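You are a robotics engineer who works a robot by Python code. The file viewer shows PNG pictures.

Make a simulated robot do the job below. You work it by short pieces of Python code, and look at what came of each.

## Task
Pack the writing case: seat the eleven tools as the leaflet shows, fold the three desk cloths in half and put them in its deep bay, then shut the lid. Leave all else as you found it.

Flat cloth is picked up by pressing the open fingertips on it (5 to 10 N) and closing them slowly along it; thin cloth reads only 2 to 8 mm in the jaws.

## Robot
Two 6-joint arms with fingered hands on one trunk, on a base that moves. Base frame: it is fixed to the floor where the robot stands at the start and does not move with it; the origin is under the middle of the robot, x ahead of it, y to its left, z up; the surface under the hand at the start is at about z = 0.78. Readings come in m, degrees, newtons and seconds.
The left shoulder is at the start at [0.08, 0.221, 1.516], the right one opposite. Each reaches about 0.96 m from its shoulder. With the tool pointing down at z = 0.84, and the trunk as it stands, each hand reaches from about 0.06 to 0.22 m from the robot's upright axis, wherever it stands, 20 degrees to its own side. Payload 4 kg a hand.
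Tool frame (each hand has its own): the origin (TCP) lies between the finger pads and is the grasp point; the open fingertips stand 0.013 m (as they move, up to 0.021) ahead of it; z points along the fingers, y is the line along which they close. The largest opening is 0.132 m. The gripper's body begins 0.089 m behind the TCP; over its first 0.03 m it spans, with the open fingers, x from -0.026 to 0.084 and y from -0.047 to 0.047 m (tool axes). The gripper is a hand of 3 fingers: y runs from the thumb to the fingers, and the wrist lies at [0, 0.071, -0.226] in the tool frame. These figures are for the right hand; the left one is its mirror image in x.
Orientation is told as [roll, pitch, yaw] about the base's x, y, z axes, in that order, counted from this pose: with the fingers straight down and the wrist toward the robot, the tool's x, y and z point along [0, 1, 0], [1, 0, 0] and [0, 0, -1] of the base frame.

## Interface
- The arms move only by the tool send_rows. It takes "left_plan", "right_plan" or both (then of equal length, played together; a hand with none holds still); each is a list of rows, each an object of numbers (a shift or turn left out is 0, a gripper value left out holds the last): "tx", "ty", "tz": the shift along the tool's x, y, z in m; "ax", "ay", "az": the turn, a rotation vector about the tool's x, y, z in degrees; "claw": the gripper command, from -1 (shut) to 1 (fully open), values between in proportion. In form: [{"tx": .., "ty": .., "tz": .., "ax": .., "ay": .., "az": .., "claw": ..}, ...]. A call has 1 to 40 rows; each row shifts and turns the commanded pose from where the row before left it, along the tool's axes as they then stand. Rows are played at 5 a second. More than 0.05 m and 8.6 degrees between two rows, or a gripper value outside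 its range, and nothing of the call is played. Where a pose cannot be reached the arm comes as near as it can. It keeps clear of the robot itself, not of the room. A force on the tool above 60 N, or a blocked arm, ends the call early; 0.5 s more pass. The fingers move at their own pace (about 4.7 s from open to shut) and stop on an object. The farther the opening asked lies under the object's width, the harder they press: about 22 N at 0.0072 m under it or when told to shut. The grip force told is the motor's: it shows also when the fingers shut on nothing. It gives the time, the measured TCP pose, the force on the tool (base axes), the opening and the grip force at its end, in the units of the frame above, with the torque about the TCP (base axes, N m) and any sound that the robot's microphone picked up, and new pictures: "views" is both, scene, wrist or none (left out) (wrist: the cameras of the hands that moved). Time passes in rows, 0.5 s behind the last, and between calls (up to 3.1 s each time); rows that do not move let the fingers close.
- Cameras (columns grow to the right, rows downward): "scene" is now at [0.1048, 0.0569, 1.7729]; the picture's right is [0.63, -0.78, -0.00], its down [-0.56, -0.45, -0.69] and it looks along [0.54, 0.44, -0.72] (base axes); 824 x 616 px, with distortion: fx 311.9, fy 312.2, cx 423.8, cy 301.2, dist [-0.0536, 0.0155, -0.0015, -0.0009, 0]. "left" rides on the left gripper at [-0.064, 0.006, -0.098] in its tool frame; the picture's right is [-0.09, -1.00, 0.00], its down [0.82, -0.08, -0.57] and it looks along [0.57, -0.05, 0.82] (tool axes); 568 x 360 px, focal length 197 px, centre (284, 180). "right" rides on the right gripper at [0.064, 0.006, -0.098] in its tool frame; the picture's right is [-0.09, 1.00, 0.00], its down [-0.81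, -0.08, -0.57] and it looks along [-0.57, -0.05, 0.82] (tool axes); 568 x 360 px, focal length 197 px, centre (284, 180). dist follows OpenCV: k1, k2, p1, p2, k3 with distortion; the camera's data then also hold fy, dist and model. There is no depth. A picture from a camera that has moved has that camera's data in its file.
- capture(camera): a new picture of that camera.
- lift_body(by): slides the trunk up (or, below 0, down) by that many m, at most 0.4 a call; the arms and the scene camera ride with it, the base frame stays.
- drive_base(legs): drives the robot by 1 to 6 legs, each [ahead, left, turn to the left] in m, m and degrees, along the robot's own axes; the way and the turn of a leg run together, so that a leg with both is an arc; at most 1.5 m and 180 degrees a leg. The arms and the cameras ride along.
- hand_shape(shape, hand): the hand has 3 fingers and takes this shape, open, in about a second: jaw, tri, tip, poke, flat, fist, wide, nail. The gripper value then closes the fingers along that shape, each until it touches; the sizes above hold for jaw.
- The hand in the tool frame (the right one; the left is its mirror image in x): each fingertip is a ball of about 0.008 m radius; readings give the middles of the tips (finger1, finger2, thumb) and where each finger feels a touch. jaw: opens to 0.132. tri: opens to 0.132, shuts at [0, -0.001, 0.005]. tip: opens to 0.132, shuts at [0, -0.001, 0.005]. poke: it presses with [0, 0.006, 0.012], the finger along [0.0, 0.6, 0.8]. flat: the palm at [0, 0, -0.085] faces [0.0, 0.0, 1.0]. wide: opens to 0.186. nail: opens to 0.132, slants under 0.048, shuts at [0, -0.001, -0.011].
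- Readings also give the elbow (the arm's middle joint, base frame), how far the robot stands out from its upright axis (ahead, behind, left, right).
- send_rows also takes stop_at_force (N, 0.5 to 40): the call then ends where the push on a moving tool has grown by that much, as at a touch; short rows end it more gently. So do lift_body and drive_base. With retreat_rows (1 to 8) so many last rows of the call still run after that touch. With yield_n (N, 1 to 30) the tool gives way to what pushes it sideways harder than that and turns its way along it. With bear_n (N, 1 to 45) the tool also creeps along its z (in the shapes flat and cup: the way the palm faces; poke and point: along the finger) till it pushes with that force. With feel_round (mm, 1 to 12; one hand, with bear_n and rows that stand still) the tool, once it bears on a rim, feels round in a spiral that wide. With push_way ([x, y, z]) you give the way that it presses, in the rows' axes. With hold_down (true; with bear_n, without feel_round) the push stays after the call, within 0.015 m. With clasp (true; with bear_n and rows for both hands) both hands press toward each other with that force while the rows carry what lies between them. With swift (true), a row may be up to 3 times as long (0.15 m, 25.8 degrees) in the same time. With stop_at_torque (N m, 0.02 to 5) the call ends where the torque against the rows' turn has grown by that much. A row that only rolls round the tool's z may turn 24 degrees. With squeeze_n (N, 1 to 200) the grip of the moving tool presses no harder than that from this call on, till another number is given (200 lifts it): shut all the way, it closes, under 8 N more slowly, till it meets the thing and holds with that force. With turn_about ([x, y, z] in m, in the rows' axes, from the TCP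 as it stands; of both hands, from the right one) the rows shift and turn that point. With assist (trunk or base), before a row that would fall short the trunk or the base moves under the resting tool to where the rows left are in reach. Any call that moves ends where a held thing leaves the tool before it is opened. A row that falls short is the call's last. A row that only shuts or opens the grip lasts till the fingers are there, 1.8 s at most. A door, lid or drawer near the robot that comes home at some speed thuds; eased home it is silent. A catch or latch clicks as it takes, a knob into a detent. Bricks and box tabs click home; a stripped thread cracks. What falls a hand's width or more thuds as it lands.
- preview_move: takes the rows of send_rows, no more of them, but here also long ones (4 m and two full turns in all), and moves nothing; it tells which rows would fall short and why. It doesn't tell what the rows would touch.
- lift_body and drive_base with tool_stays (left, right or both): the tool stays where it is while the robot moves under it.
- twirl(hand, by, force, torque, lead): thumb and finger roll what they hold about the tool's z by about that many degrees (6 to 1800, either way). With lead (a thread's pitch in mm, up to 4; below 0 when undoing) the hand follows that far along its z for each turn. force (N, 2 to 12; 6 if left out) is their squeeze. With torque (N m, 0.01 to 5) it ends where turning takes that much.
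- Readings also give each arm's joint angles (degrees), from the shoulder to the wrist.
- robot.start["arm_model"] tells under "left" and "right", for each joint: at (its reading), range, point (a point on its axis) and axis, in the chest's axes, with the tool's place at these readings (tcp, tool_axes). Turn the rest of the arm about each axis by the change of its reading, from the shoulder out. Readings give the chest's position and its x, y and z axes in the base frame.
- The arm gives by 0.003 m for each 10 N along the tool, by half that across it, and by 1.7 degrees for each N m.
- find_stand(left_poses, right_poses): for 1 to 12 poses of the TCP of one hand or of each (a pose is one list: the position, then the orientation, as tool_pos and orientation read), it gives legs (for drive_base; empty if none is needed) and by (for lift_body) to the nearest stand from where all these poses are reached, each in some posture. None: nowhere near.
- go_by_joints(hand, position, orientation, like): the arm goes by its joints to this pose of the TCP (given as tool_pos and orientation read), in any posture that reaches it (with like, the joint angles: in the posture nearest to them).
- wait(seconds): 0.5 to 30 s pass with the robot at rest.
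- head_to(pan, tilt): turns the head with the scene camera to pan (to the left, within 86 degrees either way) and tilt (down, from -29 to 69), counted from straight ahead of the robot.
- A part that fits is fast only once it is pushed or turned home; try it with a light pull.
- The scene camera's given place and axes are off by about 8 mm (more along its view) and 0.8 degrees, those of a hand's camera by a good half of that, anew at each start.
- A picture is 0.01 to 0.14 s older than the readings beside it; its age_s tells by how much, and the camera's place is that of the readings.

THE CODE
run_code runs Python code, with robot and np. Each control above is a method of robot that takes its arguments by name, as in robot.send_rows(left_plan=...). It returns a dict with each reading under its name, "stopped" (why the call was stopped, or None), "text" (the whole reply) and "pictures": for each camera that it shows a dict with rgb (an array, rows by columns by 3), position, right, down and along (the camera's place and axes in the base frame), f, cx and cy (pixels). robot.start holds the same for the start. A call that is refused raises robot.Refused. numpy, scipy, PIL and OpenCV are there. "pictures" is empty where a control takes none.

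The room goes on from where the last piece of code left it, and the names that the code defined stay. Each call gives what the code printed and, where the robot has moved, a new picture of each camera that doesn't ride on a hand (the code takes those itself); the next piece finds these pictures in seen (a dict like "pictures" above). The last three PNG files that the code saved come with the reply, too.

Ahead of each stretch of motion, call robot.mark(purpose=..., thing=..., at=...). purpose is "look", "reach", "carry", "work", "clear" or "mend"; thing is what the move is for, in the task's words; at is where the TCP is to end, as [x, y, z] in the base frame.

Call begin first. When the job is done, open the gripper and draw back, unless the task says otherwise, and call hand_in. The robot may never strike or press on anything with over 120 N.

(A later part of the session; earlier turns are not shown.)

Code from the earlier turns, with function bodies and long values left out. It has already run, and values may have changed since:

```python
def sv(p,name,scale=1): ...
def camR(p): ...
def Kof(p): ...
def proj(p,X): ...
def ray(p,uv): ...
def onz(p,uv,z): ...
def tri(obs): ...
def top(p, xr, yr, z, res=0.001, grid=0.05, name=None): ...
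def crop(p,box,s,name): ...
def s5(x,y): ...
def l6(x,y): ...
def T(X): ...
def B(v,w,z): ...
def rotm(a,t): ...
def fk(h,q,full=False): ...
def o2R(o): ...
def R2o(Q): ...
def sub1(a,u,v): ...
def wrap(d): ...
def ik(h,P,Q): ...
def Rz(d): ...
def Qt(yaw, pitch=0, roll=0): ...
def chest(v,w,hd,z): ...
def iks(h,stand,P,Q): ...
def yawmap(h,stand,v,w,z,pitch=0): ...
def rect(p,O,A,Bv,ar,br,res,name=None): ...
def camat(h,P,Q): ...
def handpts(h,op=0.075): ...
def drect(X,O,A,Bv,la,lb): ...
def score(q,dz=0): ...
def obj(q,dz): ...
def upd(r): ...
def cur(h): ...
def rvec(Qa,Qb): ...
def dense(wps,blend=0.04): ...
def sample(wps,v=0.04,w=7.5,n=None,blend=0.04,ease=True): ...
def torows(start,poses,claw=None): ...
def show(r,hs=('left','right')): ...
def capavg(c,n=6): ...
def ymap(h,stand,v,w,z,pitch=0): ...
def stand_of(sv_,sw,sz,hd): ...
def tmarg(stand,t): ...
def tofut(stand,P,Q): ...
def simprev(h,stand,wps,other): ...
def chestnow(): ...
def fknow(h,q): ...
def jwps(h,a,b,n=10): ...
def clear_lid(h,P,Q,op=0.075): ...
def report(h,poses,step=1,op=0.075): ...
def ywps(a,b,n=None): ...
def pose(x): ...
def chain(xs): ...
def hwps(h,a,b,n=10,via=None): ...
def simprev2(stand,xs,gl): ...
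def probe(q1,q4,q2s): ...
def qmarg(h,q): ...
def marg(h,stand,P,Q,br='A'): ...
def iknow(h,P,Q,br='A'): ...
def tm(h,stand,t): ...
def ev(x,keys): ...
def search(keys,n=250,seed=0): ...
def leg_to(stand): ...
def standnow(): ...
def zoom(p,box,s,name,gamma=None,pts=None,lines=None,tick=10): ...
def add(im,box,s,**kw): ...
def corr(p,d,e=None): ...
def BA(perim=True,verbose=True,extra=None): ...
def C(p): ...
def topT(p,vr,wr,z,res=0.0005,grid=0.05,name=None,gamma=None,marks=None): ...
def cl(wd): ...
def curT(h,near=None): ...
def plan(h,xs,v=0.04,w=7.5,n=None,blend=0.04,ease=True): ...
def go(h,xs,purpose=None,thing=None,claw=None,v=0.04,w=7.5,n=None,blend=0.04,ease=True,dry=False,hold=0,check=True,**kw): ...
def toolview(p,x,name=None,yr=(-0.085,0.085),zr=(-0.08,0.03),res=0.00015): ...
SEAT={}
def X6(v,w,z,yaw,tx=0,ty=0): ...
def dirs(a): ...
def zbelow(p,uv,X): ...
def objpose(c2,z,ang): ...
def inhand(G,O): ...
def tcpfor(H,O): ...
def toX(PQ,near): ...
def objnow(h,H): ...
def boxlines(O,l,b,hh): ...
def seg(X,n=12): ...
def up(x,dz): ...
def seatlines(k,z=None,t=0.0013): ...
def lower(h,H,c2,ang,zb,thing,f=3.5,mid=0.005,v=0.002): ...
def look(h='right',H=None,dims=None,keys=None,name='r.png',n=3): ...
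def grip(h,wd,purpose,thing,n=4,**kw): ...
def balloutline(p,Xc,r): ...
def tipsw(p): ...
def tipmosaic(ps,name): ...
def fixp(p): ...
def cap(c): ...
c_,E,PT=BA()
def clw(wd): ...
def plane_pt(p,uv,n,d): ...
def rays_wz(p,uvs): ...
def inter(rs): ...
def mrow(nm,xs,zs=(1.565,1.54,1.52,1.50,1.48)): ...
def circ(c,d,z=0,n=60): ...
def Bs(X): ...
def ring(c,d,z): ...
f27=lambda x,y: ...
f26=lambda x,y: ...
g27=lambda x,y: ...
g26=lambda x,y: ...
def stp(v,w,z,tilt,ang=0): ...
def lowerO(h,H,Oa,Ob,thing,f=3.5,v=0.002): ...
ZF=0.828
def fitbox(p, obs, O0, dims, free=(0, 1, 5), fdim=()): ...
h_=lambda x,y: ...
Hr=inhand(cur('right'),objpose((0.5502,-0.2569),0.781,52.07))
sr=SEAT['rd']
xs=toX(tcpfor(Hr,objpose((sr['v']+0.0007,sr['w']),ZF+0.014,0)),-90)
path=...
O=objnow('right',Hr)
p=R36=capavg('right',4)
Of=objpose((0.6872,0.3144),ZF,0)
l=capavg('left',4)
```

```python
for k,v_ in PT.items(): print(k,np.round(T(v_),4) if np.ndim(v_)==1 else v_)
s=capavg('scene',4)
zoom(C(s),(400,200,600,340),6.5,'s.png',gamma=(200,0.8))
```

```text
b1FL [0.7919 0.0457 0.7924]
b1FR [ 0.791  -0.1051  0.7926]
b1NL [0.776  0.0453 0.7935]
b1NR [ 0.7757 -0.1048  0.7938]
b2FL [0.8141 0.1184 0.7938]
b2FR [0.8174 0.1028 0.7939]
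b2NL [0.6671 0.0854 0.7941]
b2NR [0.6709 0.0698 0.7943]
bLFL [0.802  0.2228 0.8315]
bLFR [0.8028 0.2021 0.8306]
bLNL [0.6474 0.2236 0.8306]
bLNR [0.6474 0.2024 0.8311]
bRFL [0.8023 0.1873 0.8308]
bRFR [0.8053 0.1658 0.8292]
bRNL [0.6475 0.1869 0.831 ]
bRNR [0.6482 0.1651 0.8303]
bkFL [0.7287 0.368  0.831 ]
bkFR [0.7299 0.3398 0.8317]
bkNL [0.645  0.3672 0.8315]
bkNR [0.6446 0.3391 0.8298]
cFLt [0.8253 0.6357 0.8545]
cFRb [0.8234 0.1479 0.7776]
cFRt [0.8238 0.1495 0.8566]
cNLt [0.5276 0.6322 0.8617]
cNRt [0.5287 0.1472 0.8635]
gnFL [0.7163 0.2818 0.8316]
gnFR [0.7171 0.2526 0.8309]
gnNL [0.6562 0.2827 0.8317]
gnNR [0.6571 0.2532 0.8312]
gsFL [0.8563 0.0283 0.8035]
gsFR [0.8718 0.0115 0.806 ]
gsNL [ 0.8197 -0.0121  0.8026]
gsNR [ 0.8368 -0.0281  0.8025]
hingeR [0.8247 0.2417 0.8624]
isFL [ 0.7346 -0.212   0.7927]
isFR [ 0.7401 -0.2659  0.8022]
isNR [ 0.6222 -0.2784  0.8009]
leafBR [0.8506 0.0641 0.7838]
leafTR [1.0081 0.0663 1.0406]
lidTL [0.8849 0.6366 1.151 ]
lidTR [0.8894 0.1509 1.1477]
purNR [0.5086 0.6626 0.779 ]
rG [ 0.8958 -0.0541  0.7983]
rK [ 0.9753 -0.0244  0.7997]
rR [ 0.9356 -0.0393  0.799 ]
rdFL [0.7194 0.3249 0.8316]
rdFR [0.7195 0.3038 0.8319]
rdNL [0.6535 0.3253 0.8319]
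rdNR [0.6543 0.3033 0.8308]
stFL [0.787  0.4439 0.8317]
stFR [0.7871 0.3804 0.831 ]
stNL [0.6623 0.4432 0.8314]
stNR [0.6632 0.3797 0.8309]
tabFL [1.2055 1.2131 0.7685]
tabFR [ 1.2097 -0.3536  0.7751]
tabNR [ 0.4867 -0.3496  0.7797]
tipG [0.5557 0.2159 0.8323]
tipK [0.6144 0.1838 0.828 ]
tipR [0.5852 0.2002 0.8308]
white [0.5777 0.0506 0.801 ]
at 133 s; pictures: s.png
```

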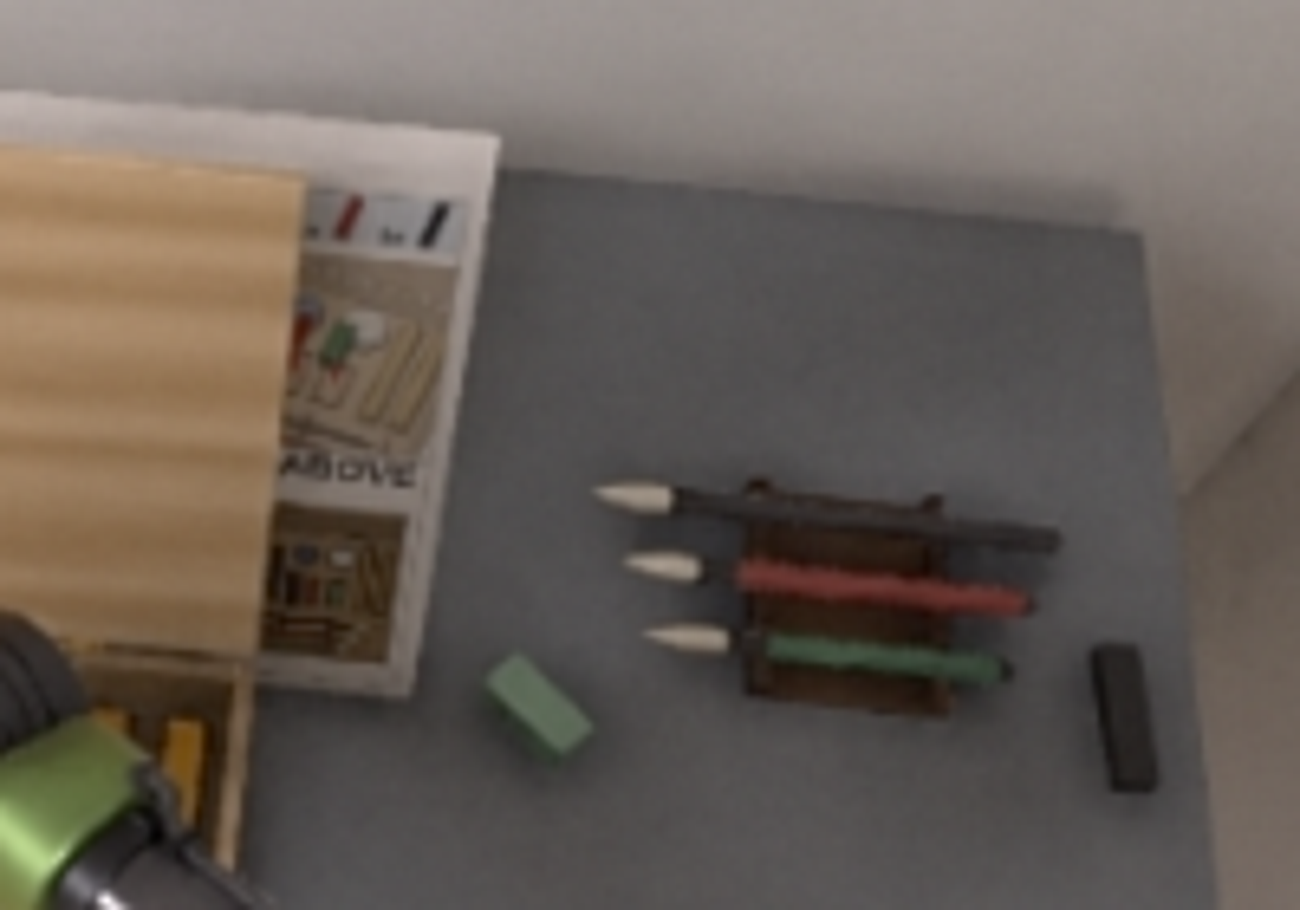

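```python
print(handpts('right',0.02).round(3))
for ty in (-5,0,5):
    x=X6(0.845,-0.0014,0.799,-42,0,ty);print(ty,x.round(3),clear_lid('right',*pose(x),0.025),iknow('right',*pose(x))[0])
```

```text
[[ 0.012  0.02   0.005  0.009]
 [-0.012  0.02   0.005  0.009]
 [ 0.    -0.02   0.005  0.009]
 [ 0.012  0.02  -0.02   0.012]
 [-0.012  0.02  -0.02   0.012]
 [ 0.    -0.02  -0.02   0.012]
 [ 0.012  0.021 -0.045  0.014]
 [-0.012  0.021 -0.045  0.014]
 [ 0.    -0.021 -0.045  0.014]
 [ 0.012  0.024 -0.07   0.015]
 [-0.012  0.024 -0.07   0.015]
 [ 0.    -0.024 -0.07   0.015]
 [ 0.     0.02  -0.11   0.035]
 [ 0.    -0.02  -0.11   0.035]
 [ 0.064  0.006 -0.11   0.024]
 [ 0.     0.02  -0.16   0.045]
 [ 0.     0.071 -0.226  0.06 ]]
-5 [  0.845  -0.001   0.799 -42.109   3.35   -3.714] (np.float64(0.010213735446583175), np.float64(0.7839731575965694), np.float64(-0.09427040238469407)) 15.139765241576171
0 [  0.845  -0.001   0.799 -42.      0.      0.   ] (np.float64(0.02101543737874835), np.float64(0.785), np.float64(-0.10890827305147885)) 15.444122533928521
5 [  0.845  -0.001   0.799 -42.109  -3.35    3.714] (np.float64(0.03190883520721993), np.float64(0.7839731575965694), np.float64(-0.12354614371826371)) 16.163554723091153
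at 133 s; pictures: none, as the robot has not moved
```

```python
xh=X6(0.8455,-0.001,0.832,-42,0,3)
path=[(0.6885,0.313,0.888,-93.3,0,-1),(0.715,0.12,0.90,-78,-4),(0.79,0.005,0.875,-52,-4),xh]
ps=go('right',path,dry=True,v=0.042,w=8.2)
```

```text
0 [0.688 0.314 0.865] [  0.  -1. -93.] m35 [-41.   4.  82.  25. -56. 137.] [0.08  0.851 0.188]
1 [0.691 0.296 0.889] [  0.  -1. -92.] m37 [-38.   1.  89.  26. -61. 135.] [0.083 0.875 0.169]
2 [0.696 0.255 0.892] [  1.  -1. -89.] m45 [-34.  -3.  94.  29. -65. 127.] [0.08  0.877 0.127]
3 [0.702 0.214 0.894] [  2.  -1. -85.] m46 [-28.  -6.  98.  32. -69. 119.] [0.076 0.88  0.085]
4 [0.708 0.173 0.897] [  3.  -1. -82.] m41 [-21.  -9. 102.  35. -74. 110.] [0.073 0.882 0.044]
5 [0.714 0.132 0.899] [  4.  -1. -79.] m35 [-14. -12. 104.  37. -80. 101.] [0.071 0.885 0.002]
6 [0.732 0.095 0.894] [  4.  -1. -72.] m27 [ -6. -10. 102.  39. -88.  89.] [ 0.064  0.88  -0.033]
7 [0.754 0.06  0.887] [  4.  -2. -65.] m15 [  0.  -7.  98.  38. -97.  77.] [ 0.064  0.873 -0.064]
8 [0.776 0.026 0.88 ] [  3.  -2. -57.] m11 [   6.   -3.   92.   35. -104.   66.] [ 0.076  0.865 -0.093]
9 [0.805 0.004 0.864] [  3.  -2. -49.] m8 [   9.    3.   83.   32. -107.   55.] [ 0.085  0.849 -0.113]
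10 [0.831 0.001 0.843] [  3.  -1. -45.] m9 [  10.    9.   72.   30. -106.   47.] [ 0.061  0.829 -0.116]
11 [ 0.846 -0.001  0.832] [  3.   0. -42.] m10 [  10.   13.   64.   29. -105.   43.] [ 0.044  0.817 -0.117]
12 every row is in reach
right fingertips at the last pose, as now bent (base frame): [[0.802, 0.33, 0.826], [0.794, 0.308, 0.826], [0.761, 0.332, 0.827]]
at 133 s; pictures: scene
```

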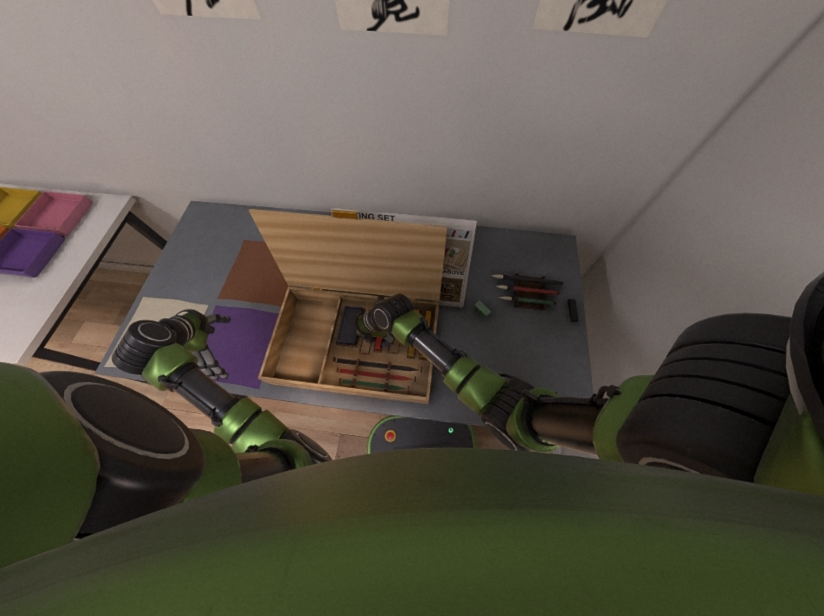

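```python
r=go('right',path,'reach','green seal',v=0.042,w=8.2,claw=lambda i,n: cl(0.022) if i<2 else cl(0.040))
p=R37=capavg('right',4)
Og=objpose((0.8462,-0.0001),0.780,48.2)
zoom(C(p),(0,0,568,360),2.5,'r.png',gamma=(200,0.8))
zoom(C(p),(170,60,400,260),5.5,'r2.png',gamma=(200,0.8),lines=boxlines(Og,0.0545,0.0235,0.0235))
```

```text
t=135.5 stopped=None
  right [ 0.8448 -0.0022  0.8311] ori(tab) [  3.3   0.3 -41.9] F [-0.1 -0.6 -0.2] w 0.038 g 0.0 q [11.0, 13.5, 0.0, 63.8, 29.2, -105.5, 42.0]
   > right joints allow a turn about the tool's z of: [120.0, -220.0]
at 135 s; pictures: scene, r.png, r2.png
```

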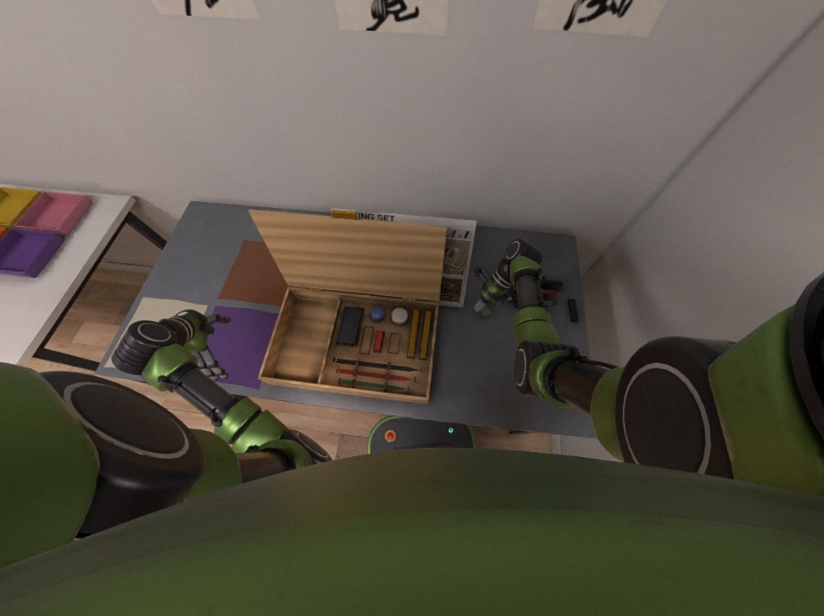

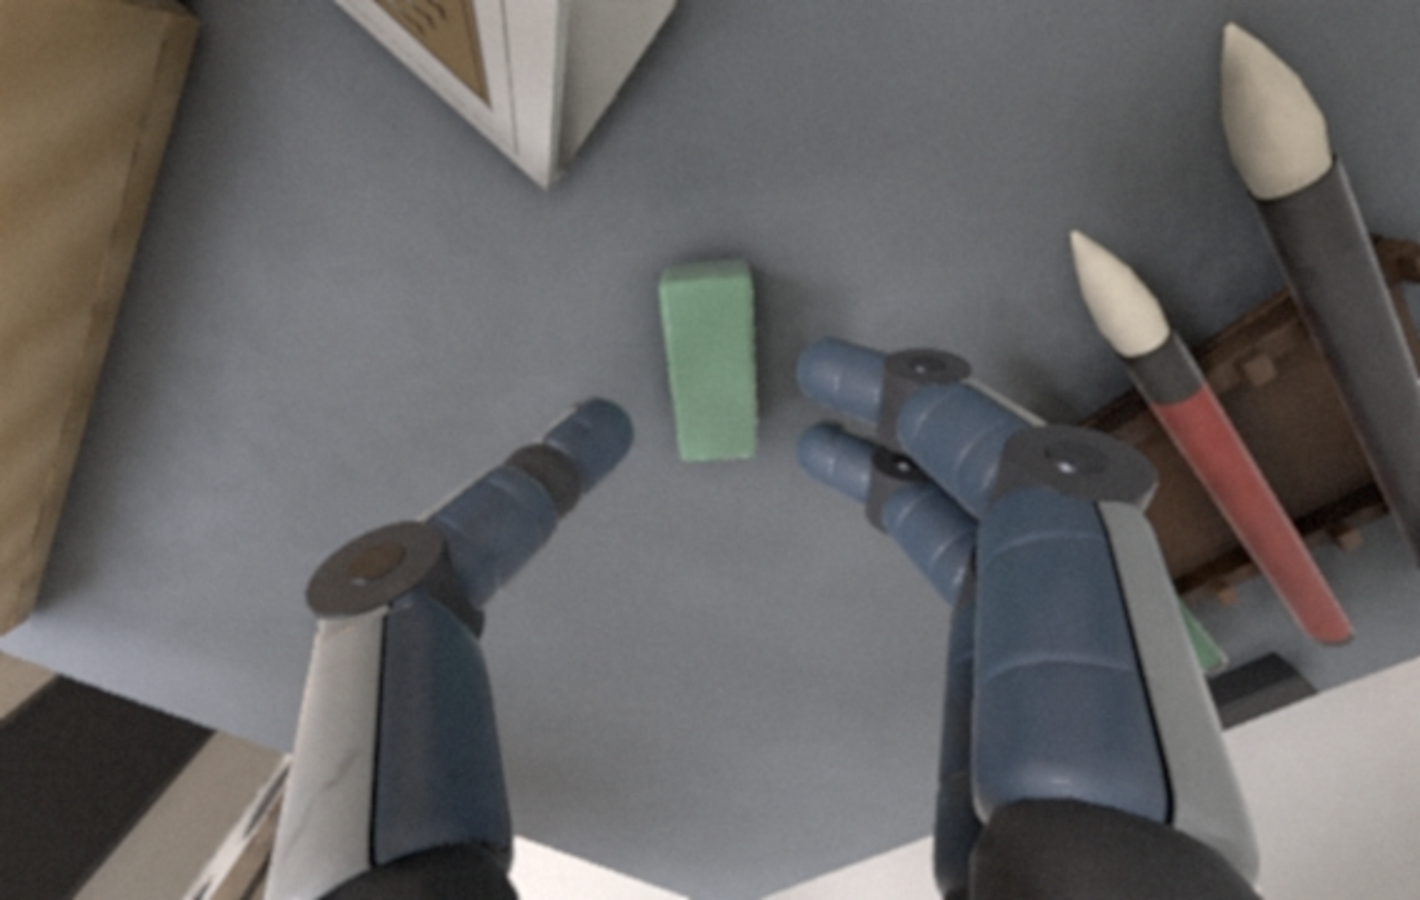

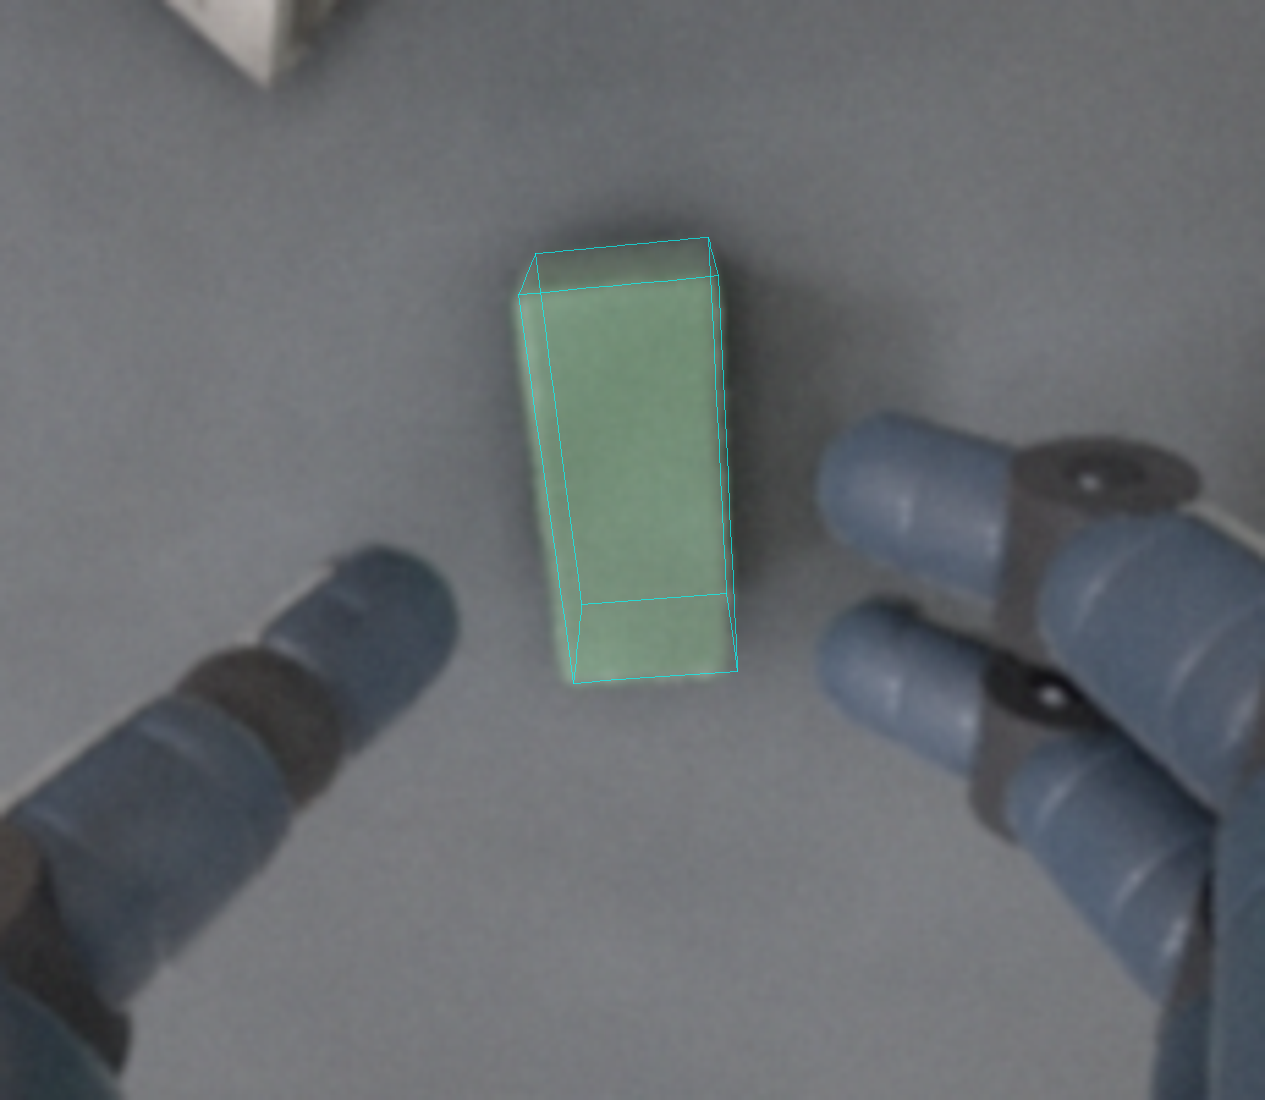

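```python
r=go('right',[X6(0.8455,0.0,0.7992,-42.3,0,3)],'reach','green seal',claw=cl(0.036),v=0.012)
r=grip('right',0,'reach','green seal',n=4,squeeze_n=12)
p=R38=capavg('right',4)
Og=objpose((0.8458,0.0003),0.780,47.7)
zoom(C(p),(170,60,400,260),5.5,'r2.png',gamma=(200,0.8),lines=boxlines(Og,0.0545,0.0237,0.0237))
```

```text
t=137.0 stopped=None
  right [0.8463 0.0002 0.7986] ori(tab) [  2.9  -0.1 -42.4] F [-0.4 -0.9 -0.3] w 0.0371 g 0.0 q [10.5, 16.2, 0.0, 54.1, 28.4, -98.8, 39.6]
   > right joints allow a turn about the tool's z of: [120.0, -220.0]
t=139.2 stopped=None
  right [0.8462 0.0005 0.7989] ori(tab) [  2.9  -0.1 -42.4] F [-0.5 -0.9 -0.4] w 0.0215 g 12.2 q [10.5, 16.2, 0.0, 54.3, 28.5, -98.9, 39.7]
   > left_mean force: [0.33, 0.39, 0.85]
   > right_mean force: [0.04, -0.92, -0.37]
   > right_touch: [[0.0118, 0.0129, 0.0054], [-0.0116, 0.012, 0.0048], [-0.0001, -0.0105, 0.0042]]
   > right joints allow a turn about the tool's z of: [120.0, -220.0]
[[0.0118, 0.0185, 0.0047], [-0.0115, 0.018, 0.0052], [-0.0006, -0.0174, 0.0036]]
at 139 s; pictures: scene, r2.png
```

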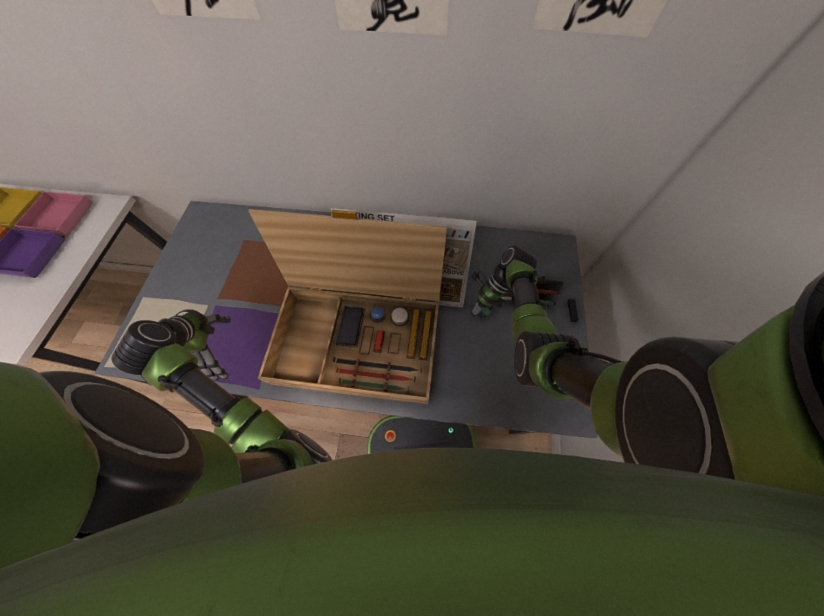

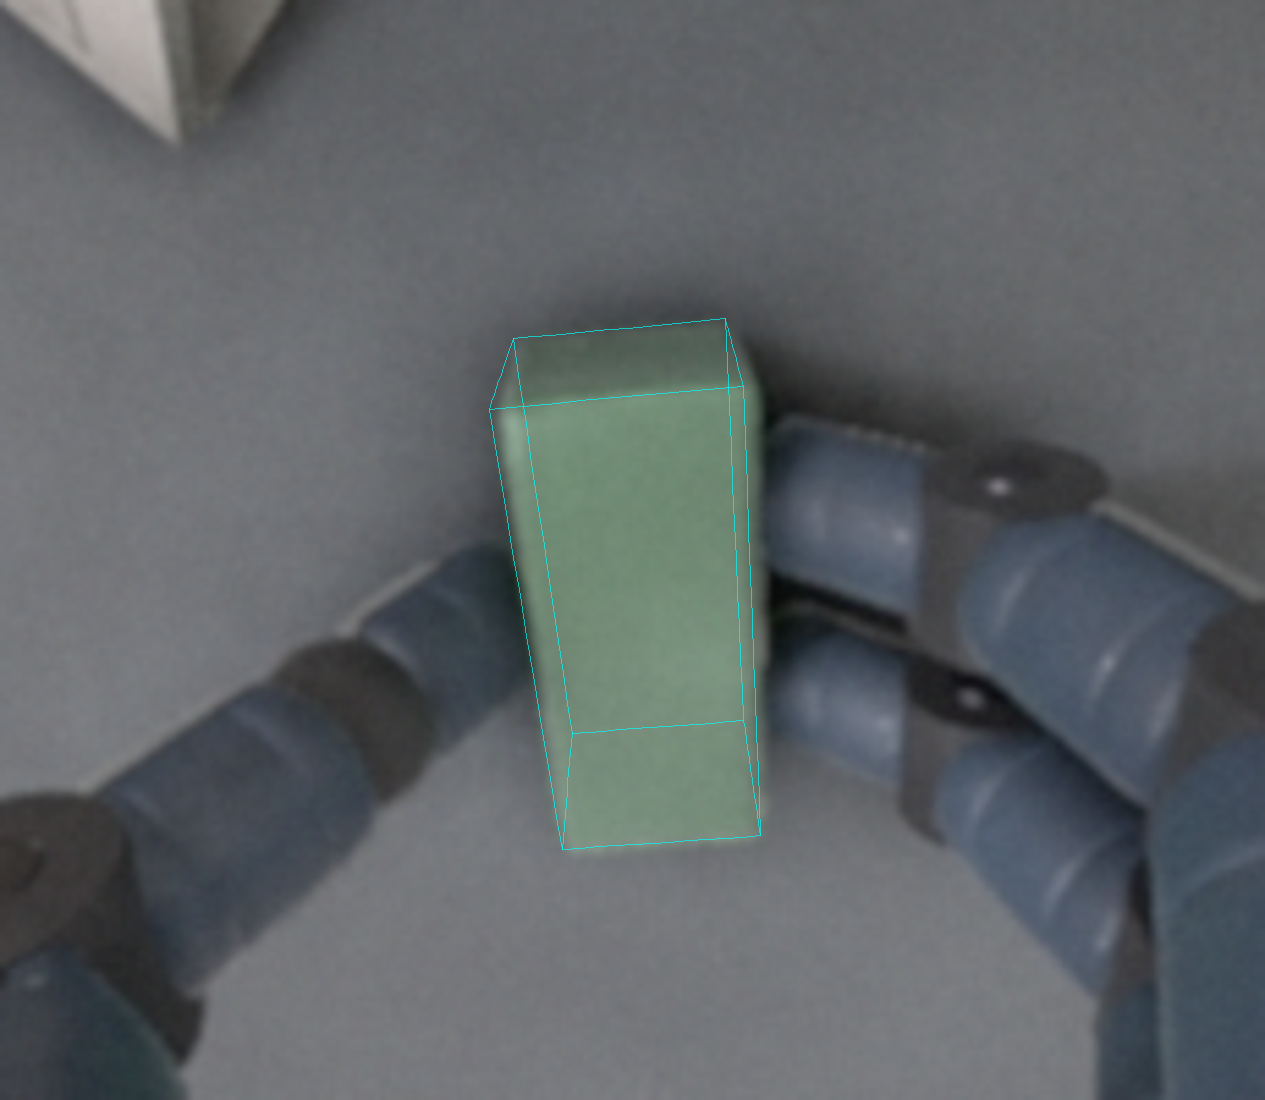

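```python
Hg=inhand(cur('right'),objpose((0.8461,-0.0003),0.7802,46.8));print(Hg[0])
sg=SEAT['gn']
xs=toX(tcpfor(Hg,objpose((sg['v']+0.0007,sg['w']),ZF+0.014,0)),-90);print(xs)
path=[X6(0.843,-0.002,0.83,-42.4,0,3),(0.79,0.01,0.88,-52,-4),(0.72,0.12,0.902,-76,-4),(0.692,0.24,0.902,-88,-3),(xs[0],xs[1],0.885,xs[3],xs[4],xs[5]),xs]
r=go('right',path,'carry','green seal',v=0.036)
p=R39=capavg('right',4)
O=objnow('right',Hg);print(T(O[0]))
zoom(C(p),(170,60,400,260),5.5,'r.png',gamma=(200,0.8),lines=boxlines(O,0.0545,0.0237,0.0237)+sum([seatlines(k) for k in ('bL','rd','gn')],[]))
zoom(C(p),(170,60,400,260),5.5,'r2.png',gamma=(200,0.8))
```

```text
[-0.00160328  0.00038911  0.01864347]
[  0.68790205   0.26803089   0.8607     -89.19596486  -2.90111486  -0.05938912]
t=142.4 stopped=None
  right [0.6878 0.2688 0.8612] ori(tab) [  2.8  -0.2 -89.5] F [-0.4 -0.7 -1. ] w 0.0215 g 11.8 q [-36.2, -3.3, 0.0, 89.4, 29.0, -56.7, 126.5]
   > right_touch: [[0.012, 0.0131, 0.0048], [-0.0105, 0.0129, 0.0051], [-0.0006, -0.0111, 0.0037]]
   > right joints allow a turn about the tool's z of: [30.0, -110.0]
[0.6871 0.2683 0.8425]
at 142 s; pictures: scene, r.png, r2.png
```

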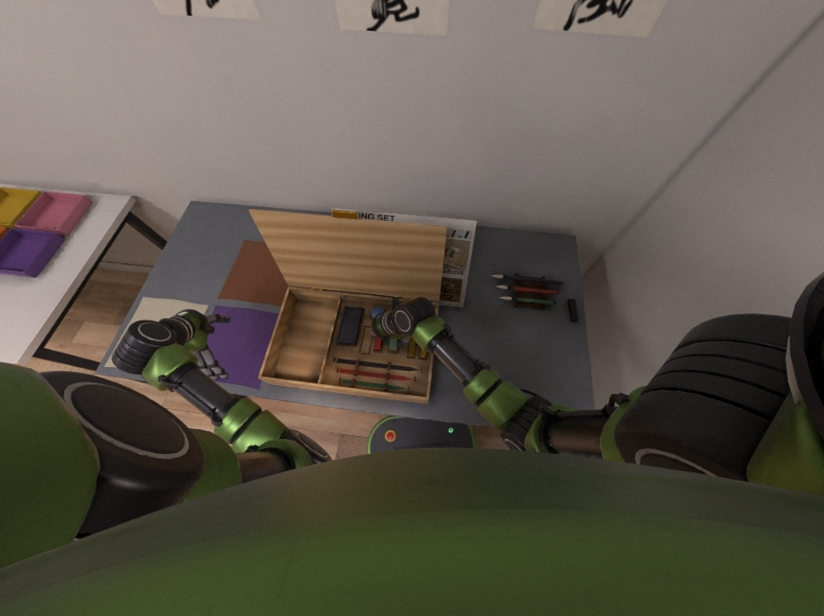

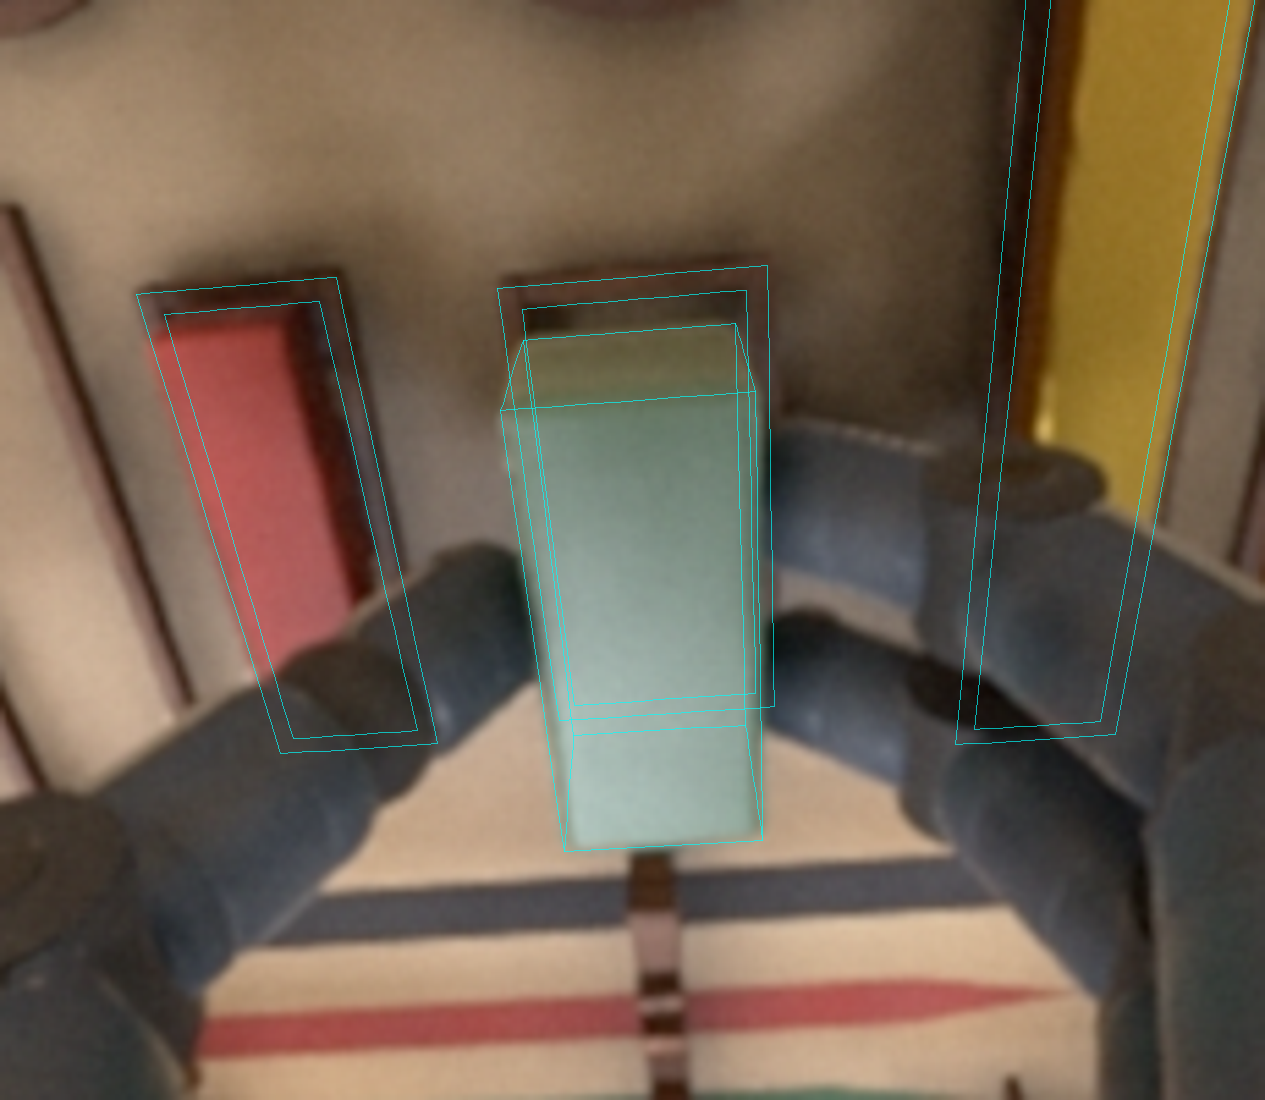

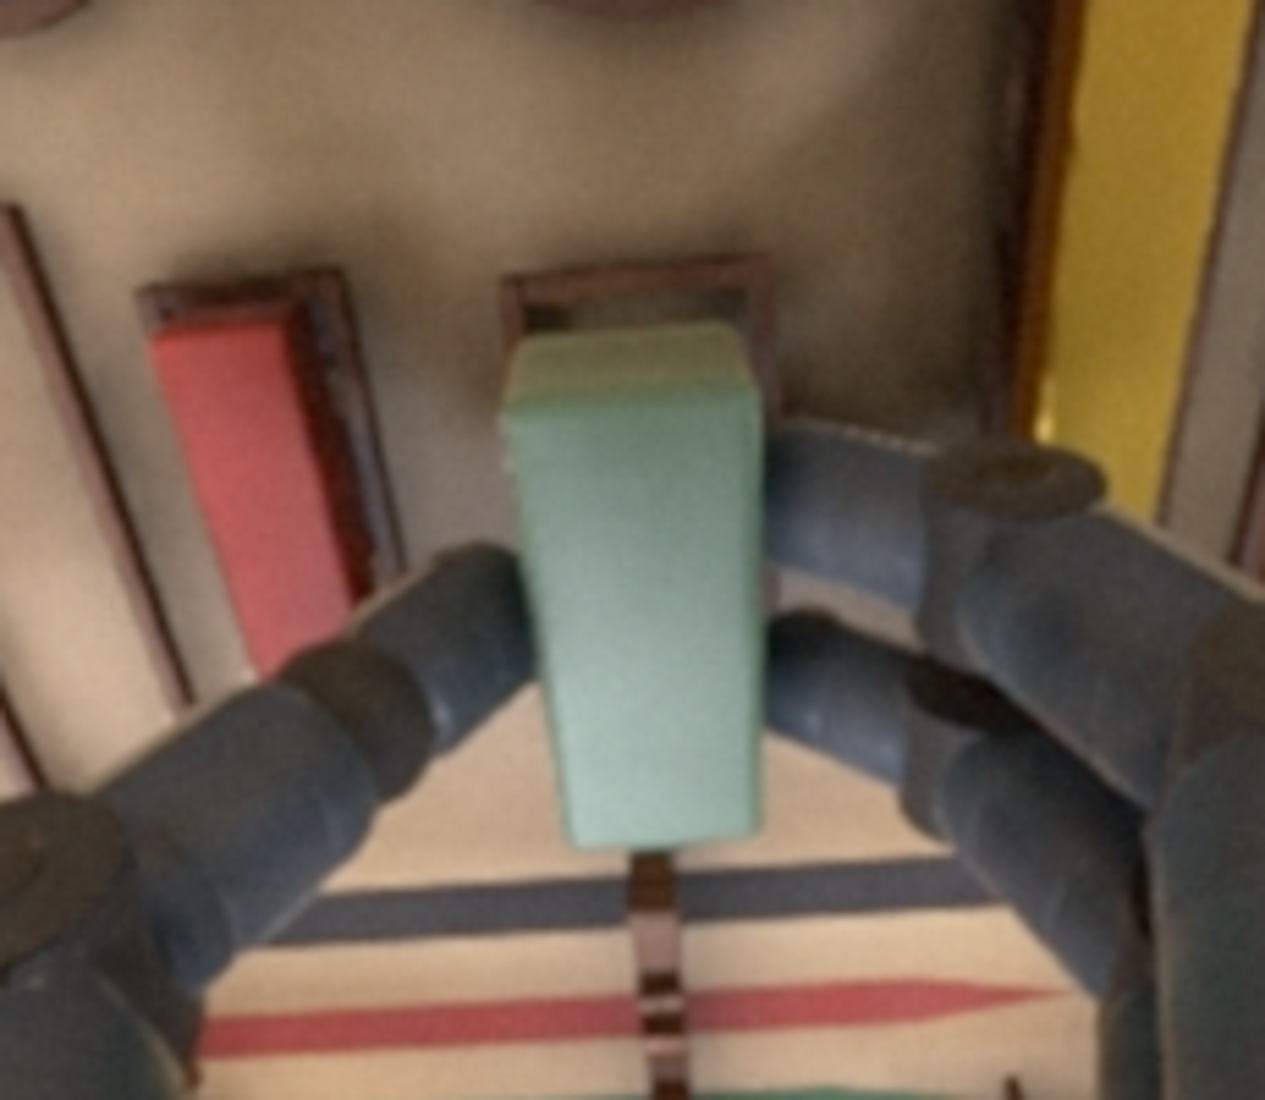

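```python
r=lower('right',Hg,(0.6871,0.2674),0,ZF,'green seal')
zb=objnow('right',Hg)[0][2]
if zb<0.8302:
    r=grip('right',0.031,'clear','green seal',n=2)
p=R40=capavg('right',4)
Of=objpose((0.6871,0.2674),ZF,0)
zoom(C(p),(170,60,400,260),5.5,'r2.png',gamma=(200,0.8),lines=boxlines(Of,0.0545,0.0237,0.0237)[:1])
l=capavg('left',4)
zoom(C(l),(230,210,370,300),9,'l.png',gamma=(230,0.9))
```

```text
t=144.1 stopped=None
  right [0.6879 0.2683 0.8459] ori(tab) [  3.3  -0.2 -88.9] F [-0.  -1.6  1.5] w 0.0217 g 12.0 q [-36.3, -3.0, 0.0, 86.4, 29.9, -54.4, 124.3]
   > right_touch: [[0.0112, 0.0134, 0.0053], [-0.0131, 0.0138, 0.007], [0.0001, -0.0108, 0.0034]]
   > right joints allow a turn about the tool's z of: [30.0, -120.0]
7 rows; object [0.6874 0.2678 0.8272] [-0.09 -0.4   0.3 ]
t=145.4 stopped=None
  right [0.6877 0.2681 0.8443] ori(tab) [  3.3  -0.2 -88.9] F [-0.2 -0.4  0. ] w 0.0307 g 0.1 q [-36.3, -3.0, 0.0, 86.2, 30.0, -54.2, 124.1]
   > left_mean force: [0.13, 0.49, 0.77]
   > right_mean force: [-0.03, -0.56, 1.26]
   > right joints allow a turn about the tool's z of: [30.0, -120.0]
[[0.0117, 0.0239, 0.0049], [-0.0118, 0.0229, 0.0048], [0.0001, -0.0236, 0.0033]]
at 145 s; pictures: scene, r2.png, l.png
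```

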